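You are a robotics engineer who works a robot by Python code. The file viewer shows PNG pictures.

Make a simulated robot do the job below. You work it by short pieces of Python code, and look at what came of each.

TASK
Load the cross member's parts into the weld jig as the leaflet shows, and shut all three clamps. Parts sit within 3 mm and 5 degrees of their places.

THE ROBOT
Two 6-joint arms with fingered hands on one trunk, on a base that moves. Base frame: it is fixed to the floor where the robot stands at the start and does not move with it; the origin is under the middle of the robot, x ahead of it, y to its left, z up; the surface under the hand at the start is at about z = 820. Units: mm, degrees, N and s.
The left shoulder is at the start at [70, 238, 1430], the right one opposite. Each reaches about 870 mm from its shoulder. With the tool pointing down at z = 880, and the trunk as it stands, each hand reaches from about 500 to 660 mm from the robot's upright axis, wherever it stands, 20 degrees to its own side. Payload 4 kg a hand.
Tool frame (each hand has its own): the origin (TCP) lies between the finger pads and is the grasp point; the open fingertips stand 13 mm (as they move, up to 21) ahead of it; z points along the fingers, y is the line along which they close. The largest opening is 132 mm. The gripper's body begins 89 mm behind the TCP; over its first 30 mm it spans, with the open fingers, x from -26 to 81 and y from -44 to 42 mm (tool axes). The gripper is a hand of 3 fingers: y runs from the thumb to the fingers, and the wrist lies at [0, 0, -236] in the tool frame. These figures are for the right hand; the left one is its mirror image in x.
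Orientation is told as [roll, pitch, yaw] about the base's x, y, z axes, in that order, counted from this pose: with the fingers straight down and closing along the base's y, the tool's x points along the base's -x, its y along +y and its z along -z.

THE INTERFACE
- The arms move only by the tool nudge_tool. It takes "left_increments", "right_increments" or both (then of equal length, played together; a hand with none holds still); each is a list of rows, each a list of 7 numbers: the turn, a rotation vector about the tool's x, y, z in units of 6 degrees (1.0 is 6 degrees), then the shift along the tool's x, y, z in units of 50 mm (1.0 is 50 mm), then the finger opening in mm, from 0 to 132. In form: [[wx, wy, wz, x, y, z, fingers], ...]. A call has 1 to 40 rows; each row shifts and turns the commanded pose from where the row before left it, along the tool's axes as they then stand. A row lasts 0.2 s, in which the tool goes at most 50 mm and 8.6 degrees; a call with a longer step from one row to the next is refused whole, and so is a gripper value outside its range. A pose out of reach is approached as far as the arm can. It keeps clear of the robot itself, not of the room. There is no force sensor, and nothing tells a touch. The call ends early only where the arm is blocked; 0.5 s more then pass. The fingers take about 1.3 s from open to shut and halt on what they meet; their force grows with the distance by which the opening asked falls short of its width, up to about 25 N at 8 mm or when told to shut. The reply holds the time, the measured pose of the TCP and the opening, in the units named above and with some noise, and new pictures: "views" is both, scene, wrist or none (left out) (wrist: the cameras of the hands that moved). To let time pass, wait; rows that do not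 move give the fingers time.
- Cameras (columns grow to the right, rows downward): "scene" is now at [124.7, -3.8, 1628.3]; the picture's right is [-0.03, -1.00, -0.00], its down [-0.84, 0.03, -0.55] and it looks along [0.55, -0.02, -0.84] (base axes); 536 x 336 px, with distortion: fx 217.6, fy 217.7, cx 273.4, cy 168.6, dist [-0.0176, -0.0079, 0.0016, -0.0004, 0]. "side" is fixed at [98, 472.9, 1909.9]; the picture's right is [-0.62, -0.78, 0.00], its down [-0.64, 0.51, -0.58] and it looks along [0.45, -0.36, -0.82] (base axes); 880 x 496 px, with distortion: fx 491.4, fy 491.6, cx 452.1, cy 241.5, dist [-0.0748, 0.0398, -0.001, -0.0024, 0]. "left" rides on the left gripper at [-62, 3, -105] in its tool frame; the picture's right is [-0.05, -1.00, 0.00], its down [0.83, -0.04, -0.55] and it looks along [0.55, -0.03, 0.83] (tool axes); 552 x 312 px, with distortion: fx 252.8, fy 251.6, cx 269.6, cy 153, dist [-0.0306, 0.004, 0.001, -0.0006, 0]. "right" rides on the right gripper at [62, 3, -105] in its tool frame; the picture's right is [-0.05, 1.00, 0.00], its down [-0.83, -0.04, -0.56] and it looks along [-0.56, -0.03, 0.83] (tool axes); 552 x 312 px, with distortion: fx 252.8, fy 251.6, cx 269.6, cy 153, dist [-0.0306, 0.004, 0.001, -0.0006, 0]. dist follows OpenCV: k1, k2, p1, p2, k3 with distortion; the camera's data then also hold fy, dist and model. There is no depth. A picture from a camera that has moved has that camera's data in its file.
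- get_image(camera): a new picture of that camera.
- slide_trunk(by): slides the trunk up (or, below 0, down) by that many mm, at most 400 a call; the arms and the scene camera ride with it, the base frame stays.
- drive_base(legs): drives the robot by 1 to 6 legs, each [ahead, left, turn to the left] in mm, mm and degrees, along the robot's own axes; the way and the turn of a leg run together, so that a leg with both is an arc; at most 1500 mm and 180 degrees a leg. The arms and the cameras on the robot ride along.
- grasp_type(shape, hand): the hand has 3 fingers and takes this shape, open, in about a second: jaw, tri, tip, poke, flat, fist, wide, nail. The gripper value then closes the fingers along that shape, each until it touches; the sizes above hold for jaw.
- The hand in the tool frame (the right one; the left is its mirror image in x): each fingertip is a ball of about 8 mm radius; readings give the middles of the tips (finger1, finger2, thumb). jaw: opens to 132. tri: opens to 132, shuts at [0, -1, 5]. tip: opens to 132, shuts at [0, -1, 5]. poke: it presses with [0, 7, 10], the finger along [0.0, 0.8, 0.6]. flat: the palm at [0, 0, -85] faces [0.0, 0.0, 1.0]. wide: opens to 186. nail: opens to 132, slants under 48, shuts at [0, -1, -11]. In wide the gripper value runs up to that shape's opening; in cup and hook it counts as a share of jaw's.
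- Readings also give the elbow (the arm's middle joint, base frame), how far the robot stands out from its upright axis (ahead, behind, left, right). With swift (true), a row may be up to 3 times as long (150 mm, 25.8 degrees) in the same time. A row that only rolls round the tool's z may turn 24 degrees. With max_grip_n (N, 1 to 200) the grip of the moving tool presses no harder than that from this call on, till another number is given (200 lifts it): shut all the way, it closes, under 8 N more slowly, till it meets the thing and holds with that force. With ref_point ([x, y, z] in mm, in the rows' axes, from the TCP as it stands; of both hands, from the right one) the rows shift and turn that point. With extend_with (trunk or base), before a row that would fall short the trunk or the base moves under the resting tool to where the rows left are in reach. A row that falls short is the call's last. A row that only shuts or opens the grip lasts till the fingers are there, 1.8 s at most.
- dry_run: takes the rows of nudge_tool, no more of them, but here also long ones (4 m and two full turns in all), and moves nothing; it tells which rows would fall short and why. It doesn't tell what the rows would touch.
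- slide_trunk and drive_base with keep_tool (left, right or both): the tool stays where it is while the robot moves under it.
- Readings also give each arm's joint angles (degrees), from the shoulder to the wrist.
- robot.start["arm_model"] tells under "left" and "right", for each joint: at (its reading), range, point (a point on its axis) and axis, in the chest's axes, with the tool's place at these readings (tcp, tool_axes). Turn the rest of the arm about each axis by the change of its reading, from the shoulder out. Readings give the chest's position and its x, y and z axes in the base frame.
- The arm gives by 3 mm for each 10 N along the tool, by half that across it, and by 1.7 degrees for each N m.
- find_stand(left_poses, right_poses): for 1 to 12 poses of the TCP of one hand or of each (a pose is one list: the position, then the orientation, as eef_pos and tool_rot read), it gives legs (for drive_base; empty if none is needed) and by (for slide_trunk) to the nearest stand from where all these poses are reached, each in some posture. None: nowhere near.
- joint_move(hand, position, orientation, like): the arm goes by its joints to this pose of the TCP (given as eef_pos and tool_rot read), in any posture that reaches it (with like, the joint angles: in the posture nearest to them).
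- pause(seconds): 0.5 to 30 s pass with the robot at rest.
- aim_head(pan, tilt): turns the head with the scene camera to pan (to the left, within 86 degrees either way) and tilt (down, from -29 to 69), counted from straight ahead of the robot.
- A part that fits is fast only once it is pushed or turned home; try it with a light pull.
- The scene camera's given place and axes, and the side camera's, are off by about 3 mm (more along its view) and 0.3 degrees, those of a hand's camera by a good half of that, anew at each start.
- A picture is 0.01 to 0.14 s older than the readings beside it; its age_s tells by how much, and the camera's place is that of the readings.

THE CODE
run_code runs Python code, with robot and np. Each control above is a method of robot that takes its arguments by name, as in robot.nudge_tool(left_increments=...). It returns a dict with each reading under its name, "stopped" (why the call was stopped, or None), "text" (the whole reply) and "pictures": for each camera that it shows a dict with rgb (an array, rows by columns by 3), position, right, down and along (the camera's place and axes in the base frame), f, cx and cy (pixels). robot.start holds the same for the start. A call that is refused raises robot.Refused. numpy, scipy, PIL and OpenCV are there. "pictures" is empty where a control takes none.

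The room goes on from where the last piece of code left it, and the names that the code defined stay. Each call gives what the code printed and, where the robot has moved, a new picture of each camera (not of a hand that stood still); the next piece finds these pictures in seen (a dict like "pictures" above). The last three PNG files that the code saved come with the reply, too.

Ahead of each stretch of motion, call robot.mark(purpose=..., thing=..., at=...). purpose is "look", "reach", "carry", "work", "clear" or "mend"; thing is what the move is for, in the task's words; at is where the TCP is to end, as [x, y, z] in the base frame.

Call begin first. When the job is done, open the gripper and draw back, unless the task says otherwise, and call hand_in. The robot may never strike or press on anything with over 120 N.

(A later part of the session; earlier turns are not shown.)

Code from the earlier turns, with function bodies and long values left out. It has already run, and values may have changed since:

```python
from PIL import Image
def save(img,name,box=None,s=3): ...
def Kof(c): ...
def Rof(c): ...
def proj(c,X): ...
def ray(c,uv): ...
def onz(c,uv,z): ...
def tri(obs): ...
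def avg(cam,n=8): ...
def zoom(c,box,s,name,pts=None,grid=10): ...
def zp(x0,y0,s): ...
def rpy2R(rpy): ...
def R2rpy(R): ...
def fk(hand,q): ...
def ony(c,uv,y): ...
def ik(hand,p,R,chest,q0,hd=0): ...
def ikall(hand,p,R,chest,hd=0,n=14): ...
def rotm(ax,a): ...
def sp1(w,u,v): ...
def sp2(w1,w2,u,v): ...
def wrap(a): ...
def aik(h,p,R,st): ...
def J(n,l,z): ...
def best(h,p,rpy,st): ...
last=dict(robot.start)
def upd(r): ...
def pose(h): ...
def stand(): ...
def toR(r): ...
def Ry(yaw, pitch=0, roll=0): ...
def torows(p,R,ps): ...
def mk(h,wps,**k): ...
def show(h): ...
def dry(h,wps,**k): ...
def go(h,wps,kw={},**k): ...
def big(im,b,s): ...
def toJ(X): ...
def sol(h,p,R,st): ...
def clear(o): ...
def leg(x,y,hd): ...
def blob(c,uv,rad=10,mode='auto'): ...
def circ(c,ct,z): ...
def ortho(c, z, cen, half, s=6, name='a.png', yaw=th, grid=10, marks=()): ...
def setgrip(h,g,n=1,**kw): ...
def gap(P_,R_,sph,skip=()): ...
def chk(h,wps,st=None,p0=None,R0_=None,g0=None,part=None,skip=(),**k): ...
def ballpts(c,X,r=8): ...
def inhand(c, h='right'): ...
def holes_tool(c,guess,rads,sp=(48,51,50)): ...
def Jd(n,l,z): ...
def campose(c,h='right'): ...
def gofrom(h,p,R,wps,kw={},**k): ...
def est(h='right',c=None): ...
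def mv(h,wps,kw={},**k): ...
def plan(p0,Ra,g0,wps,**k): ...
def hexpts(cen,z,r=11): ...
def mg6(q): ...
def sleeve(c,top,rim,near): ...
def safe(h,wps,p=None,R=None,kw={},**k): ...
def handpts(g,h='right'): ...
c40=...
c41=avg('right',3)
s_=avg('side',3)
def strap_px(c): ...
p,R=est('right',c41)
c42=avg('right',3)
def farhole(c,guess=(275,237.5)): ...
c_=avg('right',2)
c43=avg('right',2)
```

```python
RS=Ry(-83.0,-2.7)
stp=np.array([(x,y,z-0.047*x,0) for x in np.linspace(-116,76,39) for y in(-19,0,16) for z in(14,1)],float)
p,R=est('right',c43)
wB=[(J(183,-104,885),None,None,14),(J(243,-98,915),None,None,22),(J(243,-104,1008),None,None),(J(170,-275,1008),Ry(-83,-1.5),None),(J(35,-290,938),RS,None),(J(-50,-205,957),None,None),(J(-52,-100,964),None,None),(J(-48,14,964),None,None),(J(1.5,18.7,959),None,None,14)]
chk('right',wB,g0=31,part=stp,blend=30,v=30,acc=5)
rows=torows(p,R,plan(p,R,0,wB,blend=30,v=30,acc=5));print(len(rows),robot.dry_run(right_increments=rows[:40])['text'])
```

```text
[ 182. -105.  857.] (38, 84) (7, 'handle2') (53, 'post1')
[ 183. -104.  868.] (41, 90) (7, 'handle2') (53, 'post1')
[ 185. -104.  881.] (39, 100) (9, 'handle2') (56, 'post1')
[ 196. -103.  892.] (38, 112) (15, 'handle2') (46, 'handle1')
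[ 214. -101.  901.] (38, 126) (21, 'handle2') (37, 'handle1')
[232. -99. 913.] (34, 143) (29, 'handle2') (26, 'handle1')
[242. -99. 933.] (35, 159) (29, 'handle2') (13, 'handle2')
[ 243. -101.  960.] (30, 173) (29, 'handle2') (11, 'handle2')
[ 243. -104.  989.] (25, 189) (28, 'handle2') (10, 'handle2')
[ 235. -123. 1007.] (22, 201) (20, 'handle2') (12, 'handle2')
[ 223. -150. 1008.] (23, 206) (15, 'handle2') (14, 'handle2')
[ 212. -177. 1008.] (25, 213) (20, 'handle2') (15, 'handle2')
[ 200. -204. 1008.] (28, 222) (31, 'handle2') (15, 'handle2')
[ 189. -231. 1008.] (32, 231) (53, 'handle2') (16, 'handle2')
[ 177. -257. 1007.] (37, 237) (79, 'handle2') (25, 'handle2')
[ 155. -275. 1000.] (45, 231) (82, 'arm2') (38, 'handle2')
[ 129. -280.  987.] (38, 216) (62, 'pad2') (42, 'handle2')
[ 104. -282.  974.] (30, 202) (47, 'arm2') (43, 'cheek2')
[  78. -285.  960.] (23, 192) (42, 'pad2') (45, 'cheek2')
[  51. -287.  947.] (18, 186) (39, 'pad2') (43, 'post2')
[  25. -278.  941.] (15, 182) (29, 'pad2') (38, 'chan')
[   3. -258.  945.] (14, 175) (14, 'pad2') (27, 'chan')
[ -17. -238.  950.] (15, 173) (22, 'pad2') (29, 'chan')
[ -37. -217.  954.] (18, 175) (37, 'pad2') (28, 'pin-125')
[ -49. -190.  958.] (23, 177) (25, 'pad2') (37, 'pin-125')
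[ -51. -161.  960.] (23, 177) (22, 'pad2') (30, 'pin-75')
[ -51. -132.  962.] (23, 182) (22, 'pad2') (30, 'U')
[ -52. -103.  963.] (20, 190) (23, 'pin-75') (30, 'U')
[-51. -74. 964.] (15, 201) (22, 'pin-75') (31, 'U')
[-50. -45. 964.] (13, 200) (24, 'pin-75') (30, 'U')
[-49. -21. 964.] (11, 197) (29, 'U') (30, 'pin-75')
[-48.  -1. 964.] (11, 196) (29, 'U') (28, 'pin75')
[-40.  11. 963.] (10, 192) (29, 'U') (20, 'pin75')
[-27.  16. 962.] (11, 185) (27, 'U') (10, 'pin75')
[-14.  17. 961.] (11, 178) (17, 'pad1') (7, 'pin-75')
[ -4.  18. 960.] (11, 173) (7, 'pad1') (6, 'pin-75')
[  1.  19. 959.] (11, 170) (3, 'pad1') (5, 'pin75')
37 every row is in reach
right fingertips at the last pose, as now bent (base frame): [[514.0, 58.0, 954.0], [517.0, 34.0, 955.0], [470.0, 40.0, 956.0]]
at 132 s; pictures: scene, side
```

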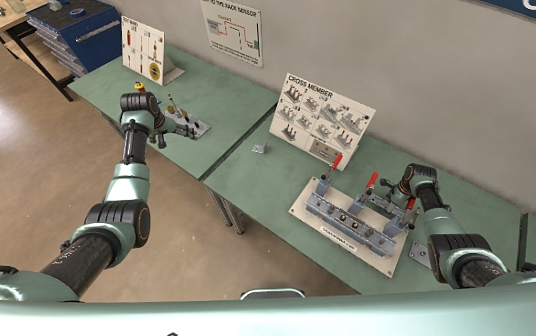

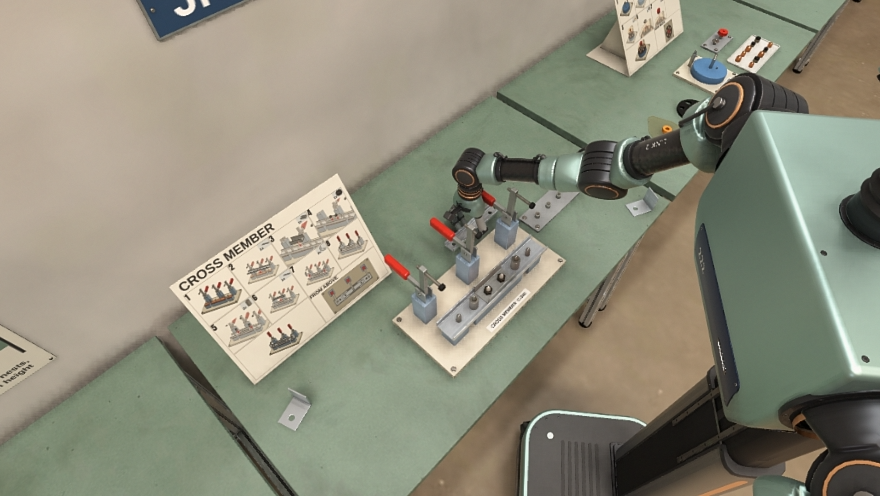

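```python
wB[-2]=(J(-50,8,964),None,None);wB[-1]=(J(-33,18,961),None,None,14)
gofrom('right',p,R,wB,blend=30,v=30,acc=5)
c44=avg('right',4);print(toJ(campose(c44)[0]),R2rpy(campose(c44)[1]))
PT3=np.array([J(0,l_-1,z) for l_,z in((125,919),(75,940),(24,919),(-24,919),(-75,940),(-125,919))])
zoom(c44,(170,0,400,312),4.5,'a.png',pts=proj(c44,PT3))
s_=avg('side',3);zoom(s_,(435,220,565,355),9,'b.png',grid=5)
```

```text
right [460.1  38.2 961.7] [  0.   -2.7 -82.9] w 31.1 q [  -6.6    0.6    0.   109.2   -1.7 -104.2   37.6] chest [  22.4  -46.2 1479.5] t 139.6
  rows 35 J [-32.27  19.43 961.7 ] aim [-33.  18. 961.]
[-33.29  18.63 960.85] [ -0.04  -2.79 -83.02]
at 140 s; pictures: scene, right, side, a.png, b.png
```

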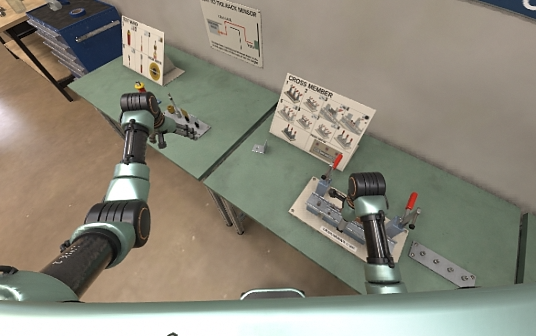

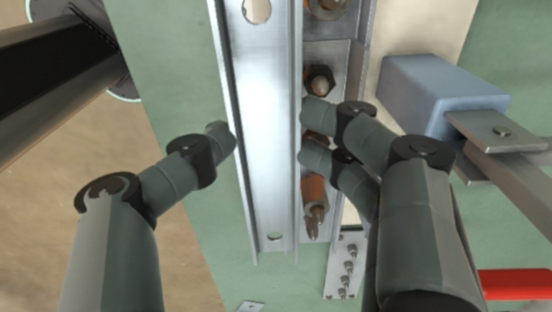

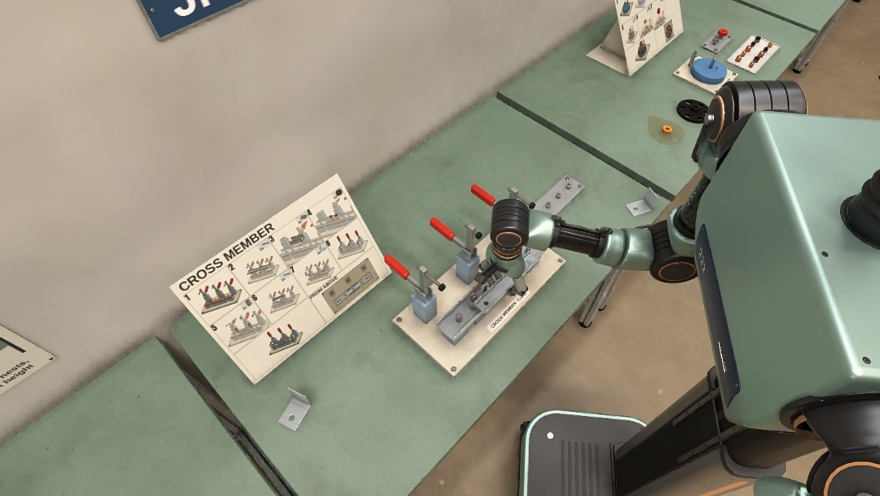

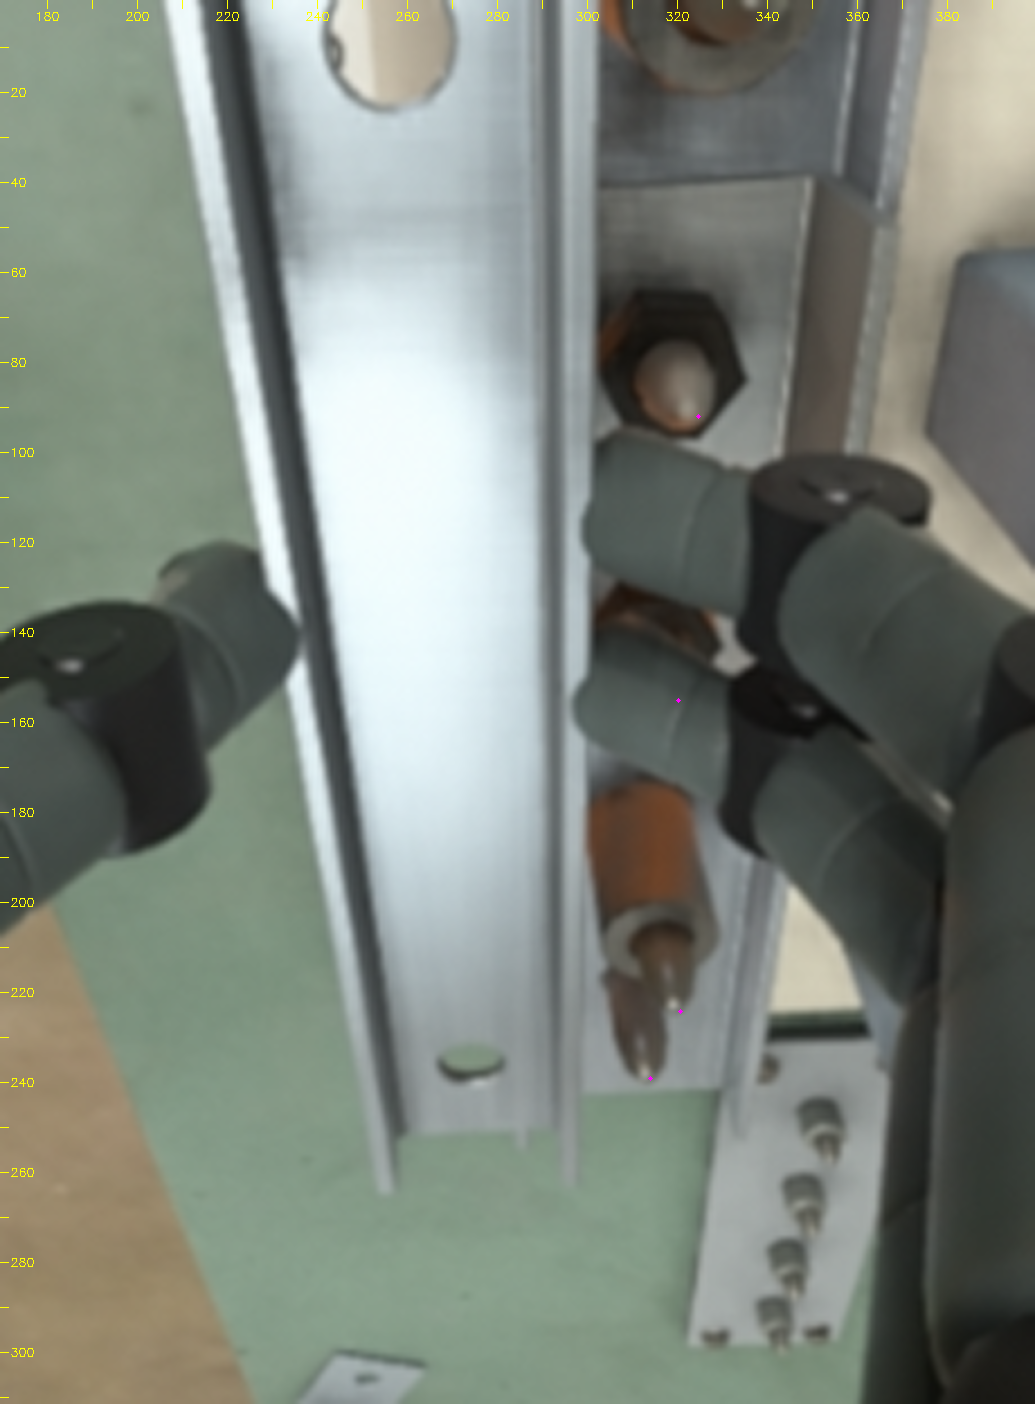

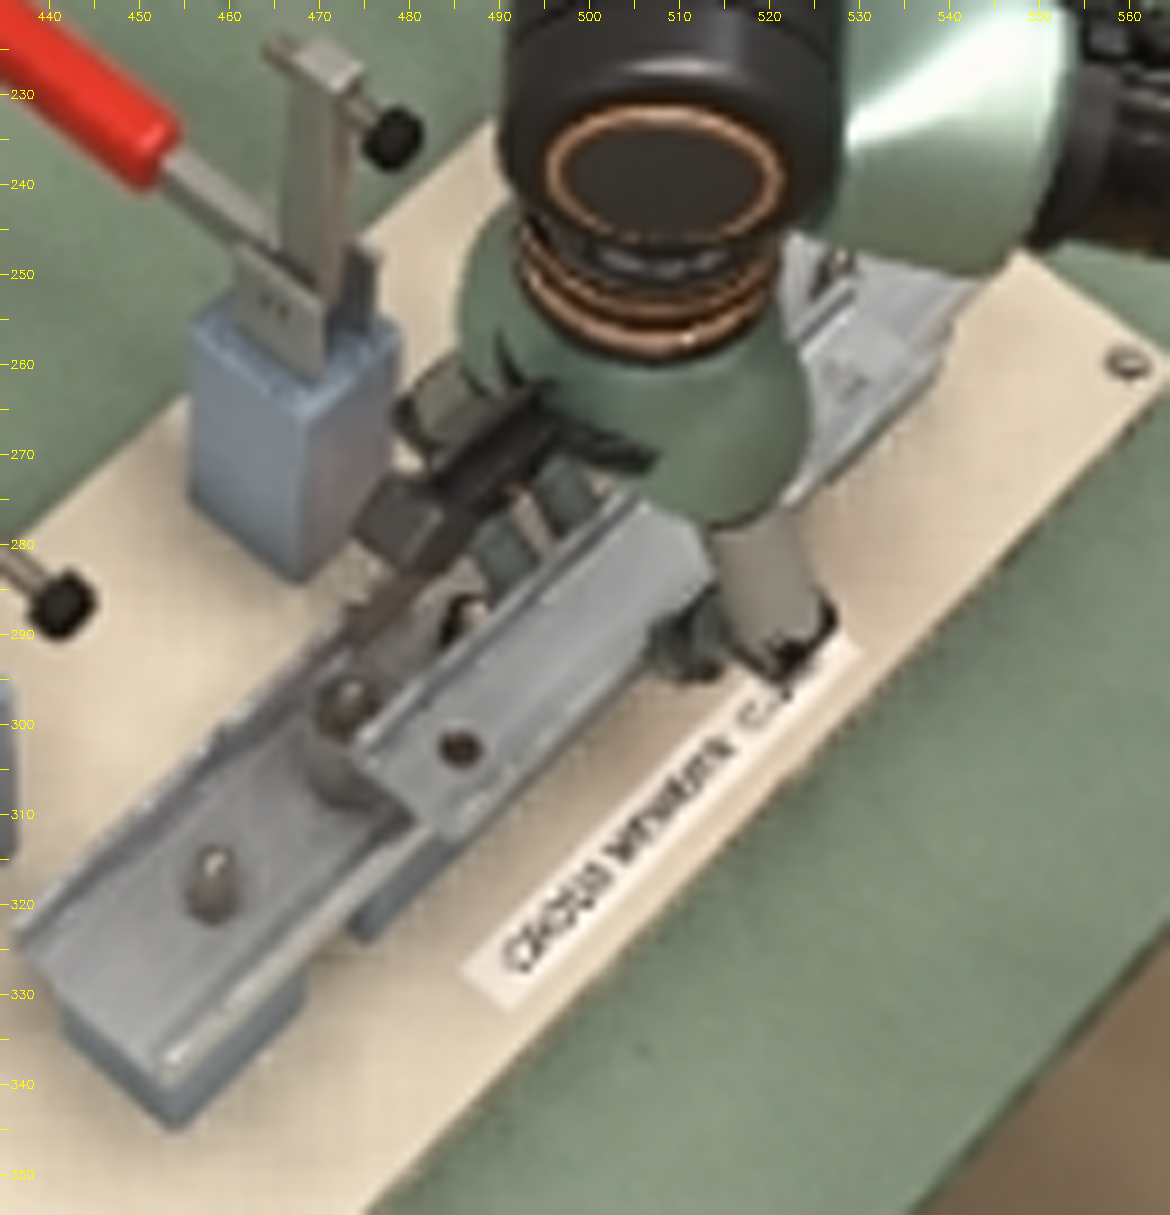

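```python
k_=zp(170,0,4.5);p,R=campose(c44);q=inhand(c44)
def nearhole(c,D):
    a_=blob(c,(255.5,10),18);a_=a_[a_[:,1]>1.0];q=inhand(c);zs=np.arange(0,20,.25)
    z=np.interp(D,[circ(q,a_,z)[1] for z in zs],zs);return circ(q,a_,z)[0]
Hn=onz(q,k_(391,42),0)[0]
def hole3(c,uvn,uvf,zn):
    q=inhand(c);Hn=onz(q,uvn,zn)[0];zs=np.arange(0,30,.1);z=np.interp(150,[np.linalg.norm(onz(q,uvf,z)[0]-Hn) for z in zs],zs);return Hn,onz(q,uvf,z)[0]
for zn in(8,9,10):
    Hn,Hf=hole3(c44,k_(391,42),k_(472,1064),zn);print(zn,Hn,Hf,np.degrees(np.arctan2(Hf[2]-Hn[2],Hn[0]-Hf[0])).round(1),toJ(p+R@Hn),toJ(p+R@Hf))
print('pins',toJ(onz(c44,[k_(673,1004),k_(750,2)],940)),toJ(onz(c44,[k_(688,410),k_(646,1074)],919)))
print('sleeve tops',toJ(onz(c44,[k_(662,938),k_(706,95)],923)))
```

```text
8 [55.01 -2.61  8.  ] [-94.71  -1.52  17.16] 3.5 [-35.32  73.21 950.18] [-35.85 -76.78 948.33]
9 [54.95 -2.66  9.  ] [-94.82  -1.52  17.25] 3.2 [-35.37  73.1  949.18] [-35.85 -76.89 948.25]
10 [54.89 -2.71 10.  ] [-94.93  -1.53  17.33] 2.8 [-35.42  72.99 948.19] [-35.86 -77.01 948.17]
pins [[ -1.41 -73.96 940.  ]
 [ -2.04  73.47 940.  ]] [[  -1.43   23.99  919.  ]
 [  -0.98 -124.39  919.  ]]
sleeve tops [[ -0.62 -76.73 923.  ]
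 [ -2.35  62.93 923.  ]]
at 140 s; pictures: none, as the robot has not moved
```

```python
RS2=rotm((0,0,1),np.radians(.38))@R@rotm((0,1,0),np.radians(-.3))
gofrom('right',p,R,[(p+Jd(33.7,1.0,-1),RS2,None,14),(p+Jd(33.7,1.0,-4.5),None,None,4)],acc=4,blend=2)
c45=avg('right',4);print(toJ(campose(c45)[0]),R2rpy(campose(c45)[1]))
zoom(c45,(170,0,400,312),4.5,'a.png')
```

```text
right [492.8  44.2 956.8] [  0.   -2.7 -82.9] w 31.1 q [  -1.9    4.7    0.   103.4    2.5 -103.1   38.5] chest [  22.4  -46.1 1479.5] t 140.9
  rows 5 J [  0.93  21.05 956.8 ] aim [  0.41  19.63 956.35]
[  1.49  19.68 955.87] [  0.01  -2.73 -82.97]
at 141 s; pictures: scene, right, side, a.png
```

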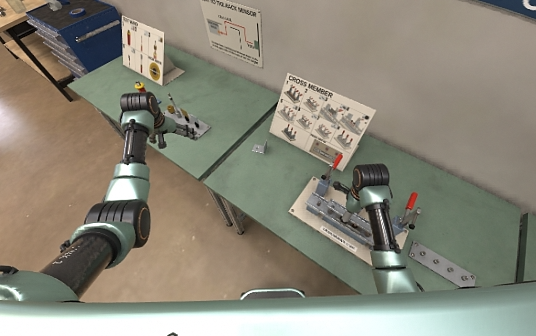

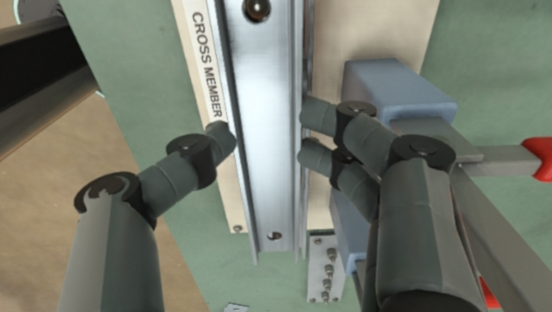

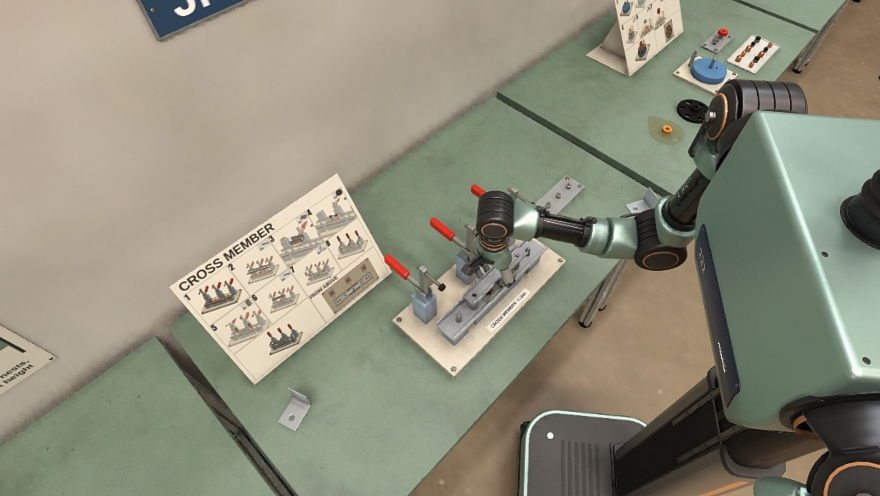

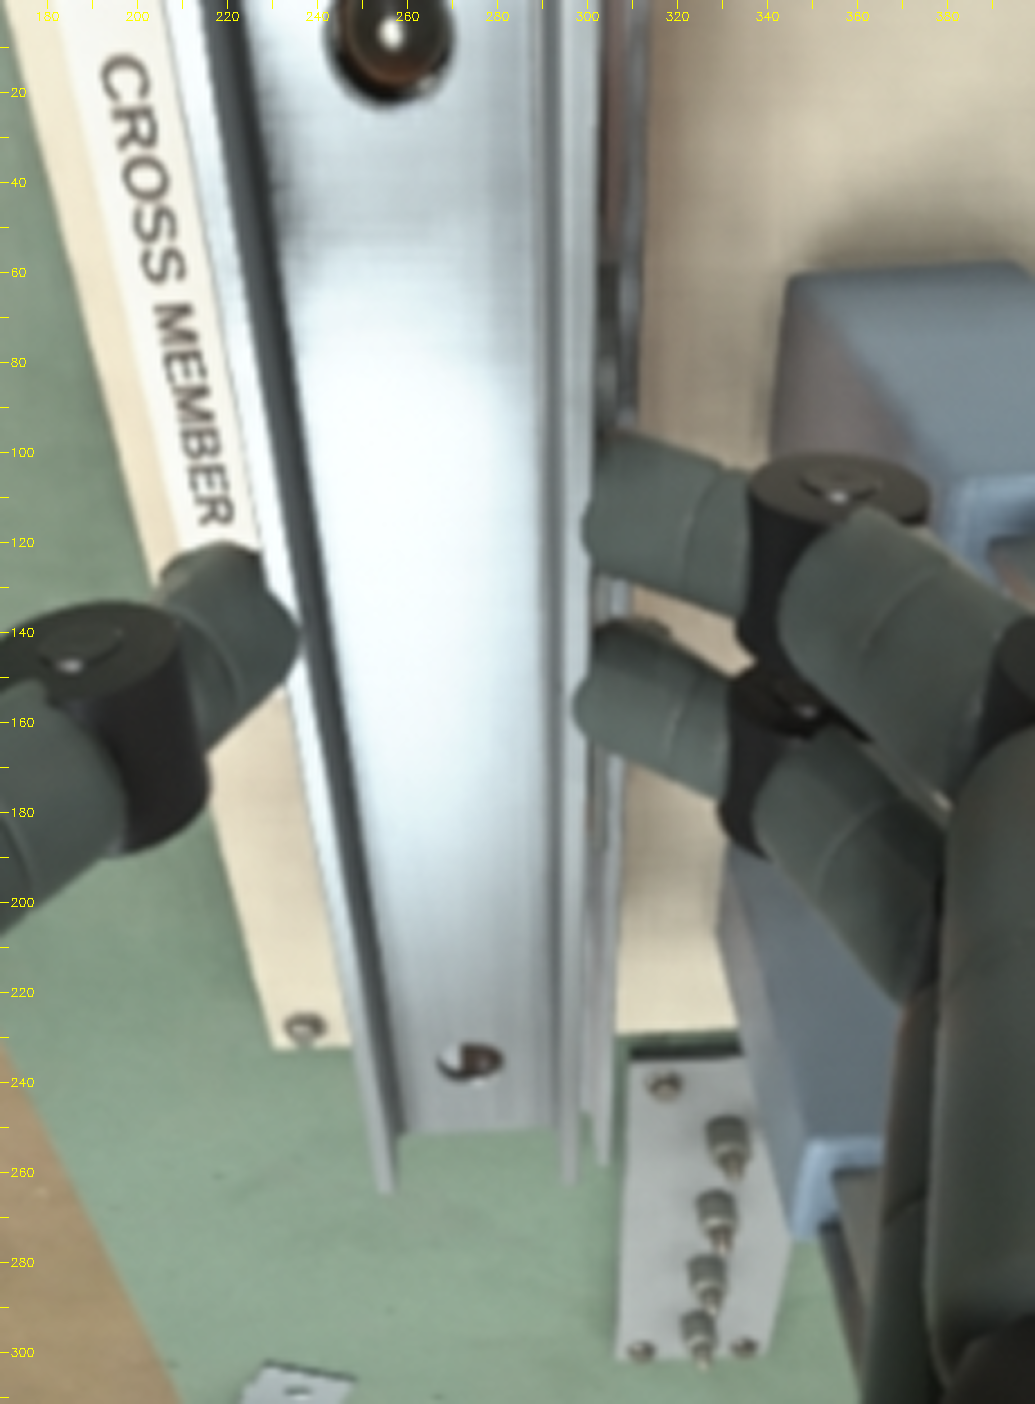

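```python
p,R=campose(c45)
RS3=rotm((0,0,1),np.radians(.25))@R
gofrom('right',p,R,[(p+Jd(.6,.5,-3),RS3,None,3),(p+Jd(.6,.5,-18.5),None,None,4)],acc=3,blend=1)
c46=avg('right',4);print(toJ(campose(c46)[0]),R2rpy(campose(c46)[1]))
zoom(c46,(170,0,400,312),4.5,'a.png')
s_=avg('side',3);zoom(s_,(435,220,565,355),9,'b.png',grid=5)
```

```text
right [492.3  45.4 938.3] [  0.3  -3.2 -82.5] w 30.7 q [  -2.     4.     0.   100.4    1.3 -100.    37.7] chest [  21.9  -46.4 1479.6] t 142.2
  rows 5 J [  0.6   22.31 938.3 ] aim [  2.09  20.18 937.37]
[  0.85  19.57 937.27] [  0.37  -3.08 -82.5 ]
at 142 s; pictures: scene, right, side, a.png, b.png
```

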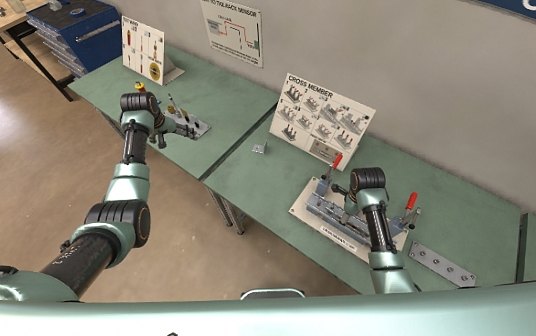

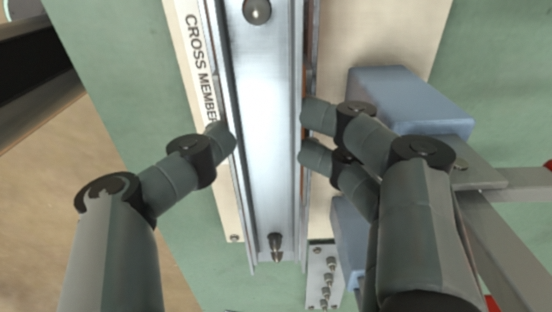

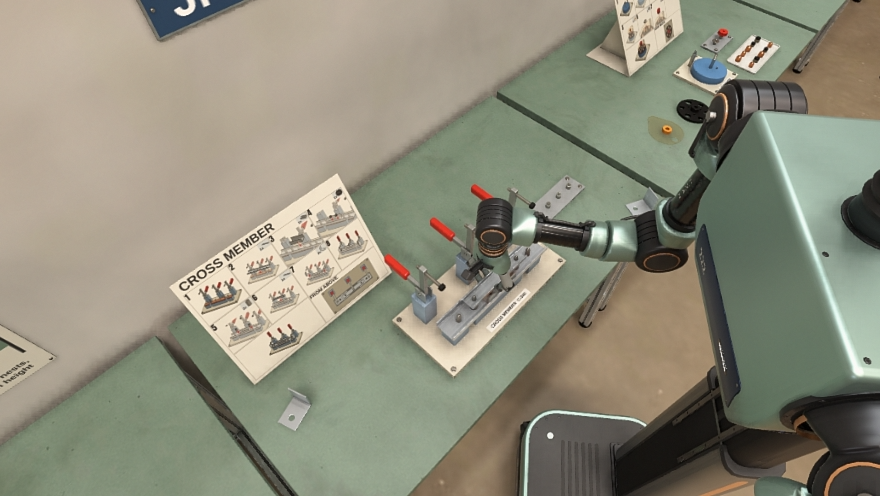

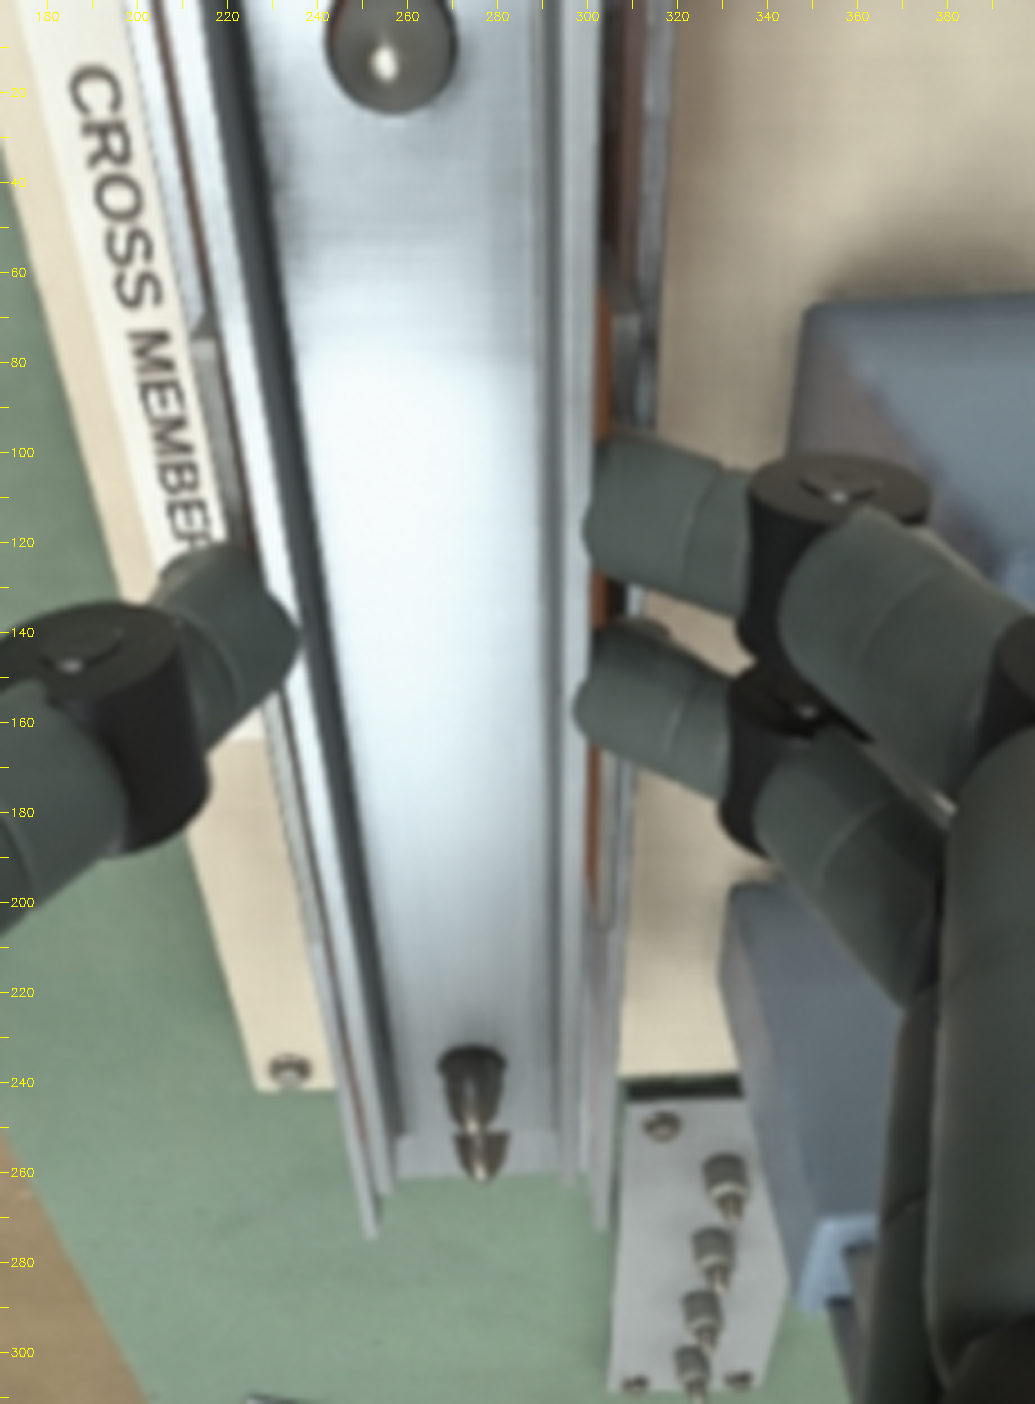

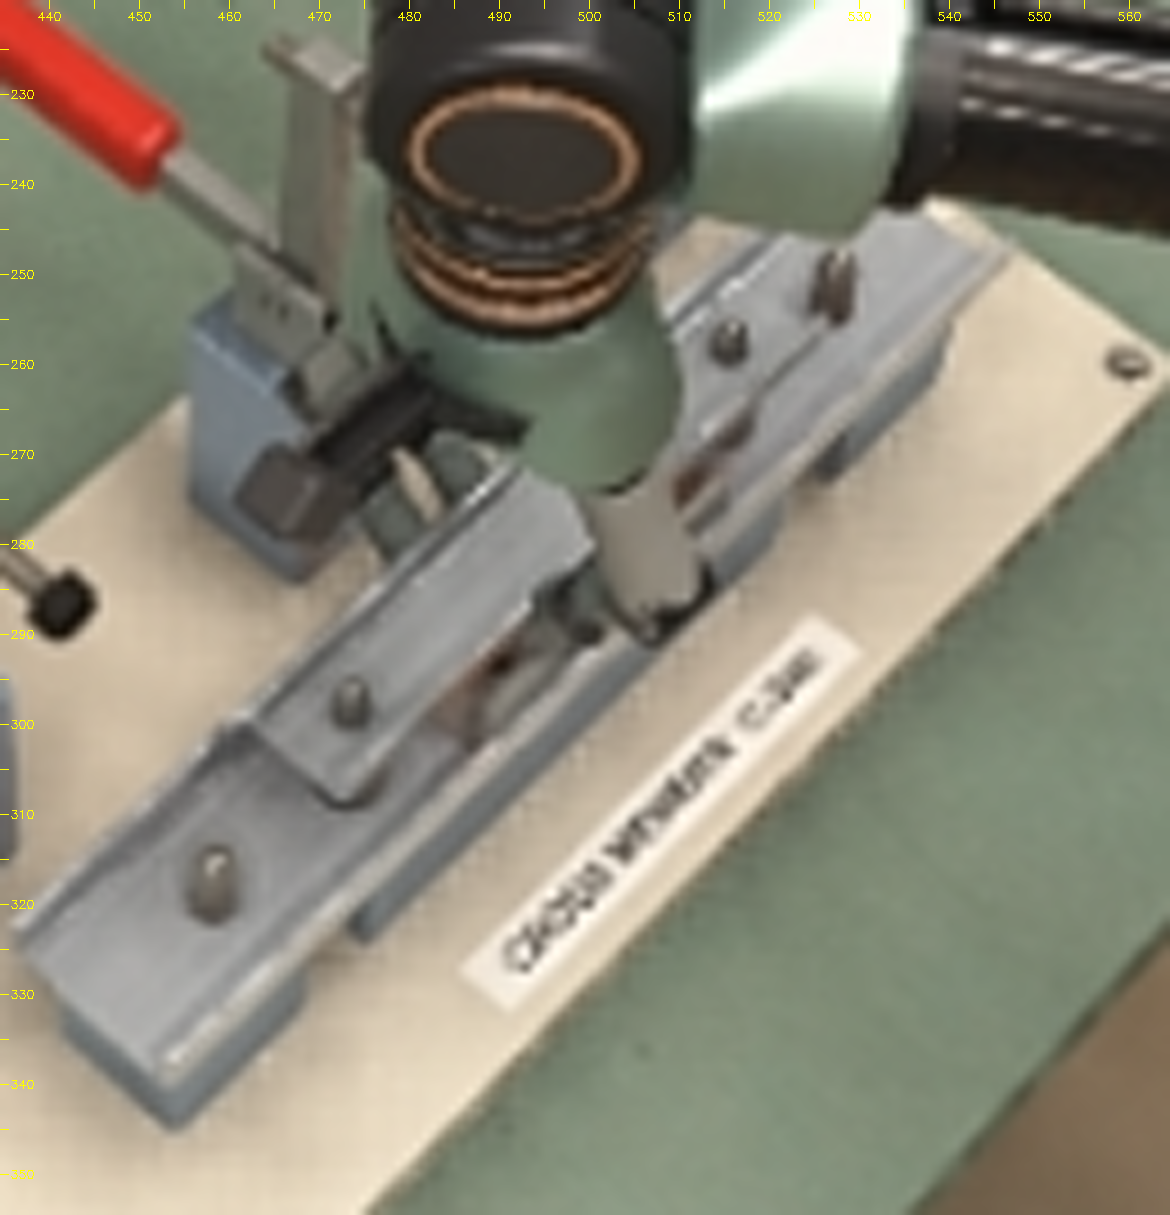

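```python
robot.mark(purpose='clear',thing='top strap',at=[float(v) for v in J(-60,0,975)])
setgrip('right',48)
c47=avg('right',4);print(toJ(campose(c47)[0]),R2rpy(campose(c47)[1]))
i1=zoom(c46,(170,0,370,312),4,'a.png');i2=zoom(c47,(170,0,370,312),4,'a.png');Image.fromarray(np.hstack([i1,i2])).save('a.png')
import re
st=stand();Rz=rotm((0,0,1),np.radians(st[2]));p,R=est('right',c47)
for ah,z,lean in((330,940,0),(420,940,0),(500,940,0),(560,940,0),(600,965,5),(500,1045,40),(600,1045,40)):
    Rt=Ry(st[2],-lean);ps=[(np.array([st[0],st[1],0])+Rz@[ah,y,z],Rt,48) for y in np.arange(-260,-40,10)]
    t=robot.dry_run(right_increments=torows(p,R,ps))['text'];m=re.search(r'fall short: row (\d+)',t)
    if m:
        i=int(m.group(1));o=sol('right',ps[max(i-2,0)][0],Rt,st);print(ah,z,lean,'last ok y',-260+10*(i-2),None if o is None else o[0],t[t.find('('):][:70])
    else: print(ah,z,t[:60])
```

```text
right [491.7  44.  938.7] [  0.3  -3.3 -82.5] w 48.5 q [  -2.     3.9    0.   100.3    1.2 -100.    37.7] chest [  22.   -46.4 1479.5] t 143.4
  tips [[11.2, 31.7, 4.7], [-12.1, 32.4, 4.9], [0.6, -32.9, 4.2]]
[  1.59  20.04 937.55] [  0.29  -3.15 -82.42]
330 940 0 last ok y -200 [-15.05  -9.24   0.   112.25  -8.94 -97.09 -93.51] (row 8: the arm would meet the robot's body; short by 9.0 mm and 0.0 d
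420 940 0 last ok y -190 [  1.19  -8.52   0.    96.32  -8.53 -97.59 -90.94] (row 9: the arm would meet the robot's body; short by 4.0 mm and 0.0 d
500 940 0 last ok y -170 [ 16.16  -9.17   0.    77.34  -8.76 -93.81 -87.99] (row 11: the arm would meet the robot's body; short by 10.0 mm and 0.0
560 940 0 last ok y -120 [ 30.33 -12.83   0.    55.1  -11.   -86.29 -82.69] (row 16: the arm would meet the robot's body; short by 7.0 mm and 0.0 
600 965 5 last ok y -100 [ 35.39 -14.57   0.    50.7  -12.57 -82.26 -80.75] (row 18: the arm would meet the robot's body; short by 10.0 mm and 0.0
500 1045 40 last ok y -200 [-10.68 -10.48   0.   117.44  -7.19 -66.62 -95.23] (row 8: the arm would meet the robot's body; short by 13.0 mm and 0.0 
600 1045 40 last ok y -190 [  7.19  -8.82   0.    98.33  -8.1  -65.58 -91.39] (row 9: the arm would meet the robot's body; short by 6.0 mm and 0.0 d
at 143 s; pictures: scene, right, side, a.png
```

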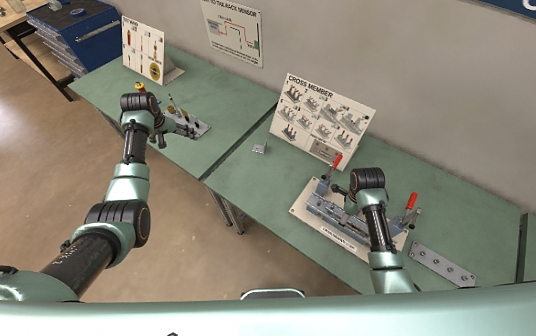

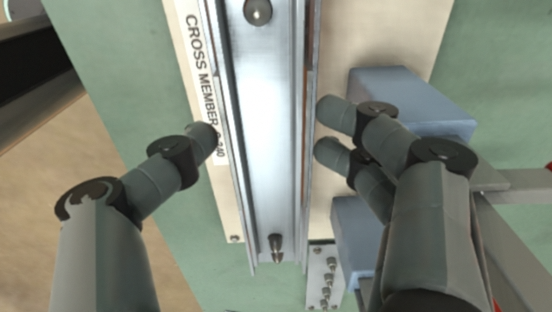

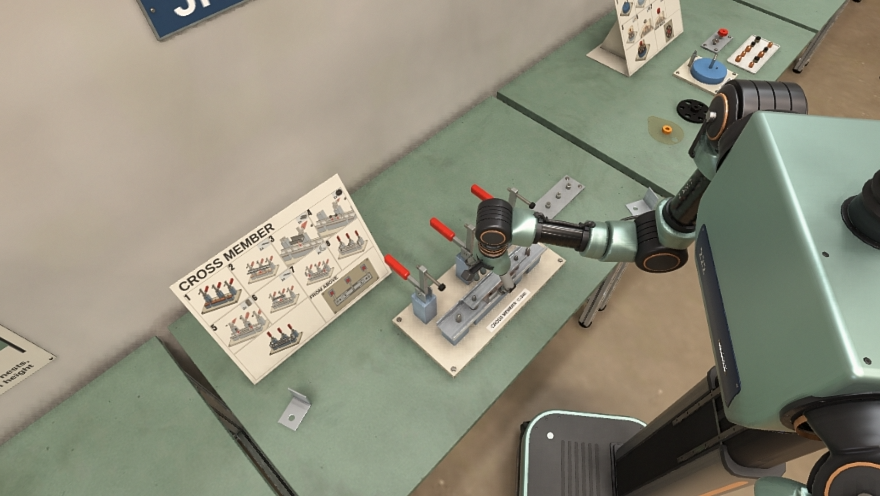

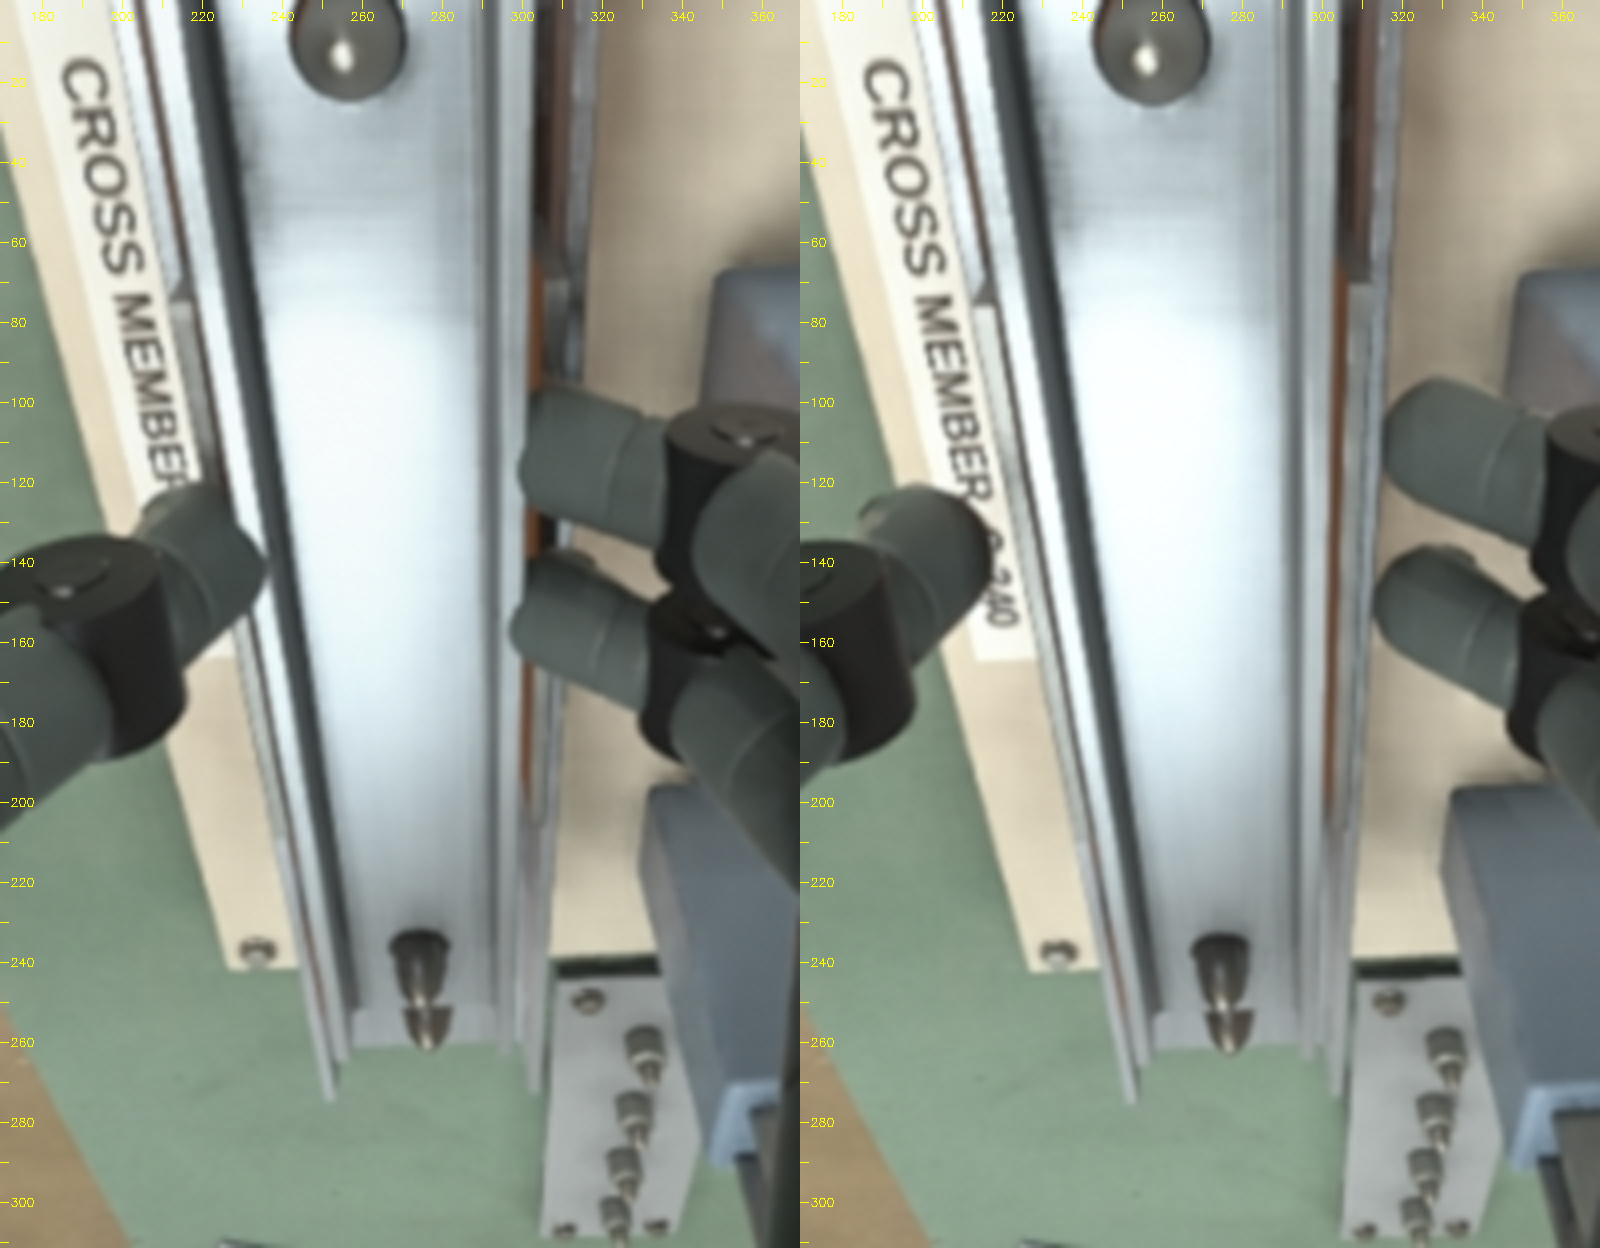

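```python
show('left');show('right');print(last['robot x, y, heading'],last['stands out'],last['head pan, tilt'])
for k in ['side','scene','right']:
    c=avg(k,3);Image.fromarray(big(c['rgb'],(0,0,c['rgb'].shape[1],c['rgb'].shape[0]),2)).save(k+'.png')
```

```text
left [ 246.9  675.  1059.9] [   0.1   19.9 -126.5] w 131.8 q [ 36.   12.4   0.   66.3   9.3 -82.7 -86.6] chest [  22.   -46.4 1479.5] t 143.4
right [491.7  44.  938.7] [  0.3  -3.3 -82.5] w 48.5 q [  -2.     3.9    0.   100.3    1.2 -100.    37.7] chest [  22.   -46.4 1479.5] t 143.4
[18.7, -48.0, 45.1] [708.0, 266.0, 438.0, 324.0] [-1.9, 56.8]
at 143 s; pictures: side.png, scene.png, right.png
```

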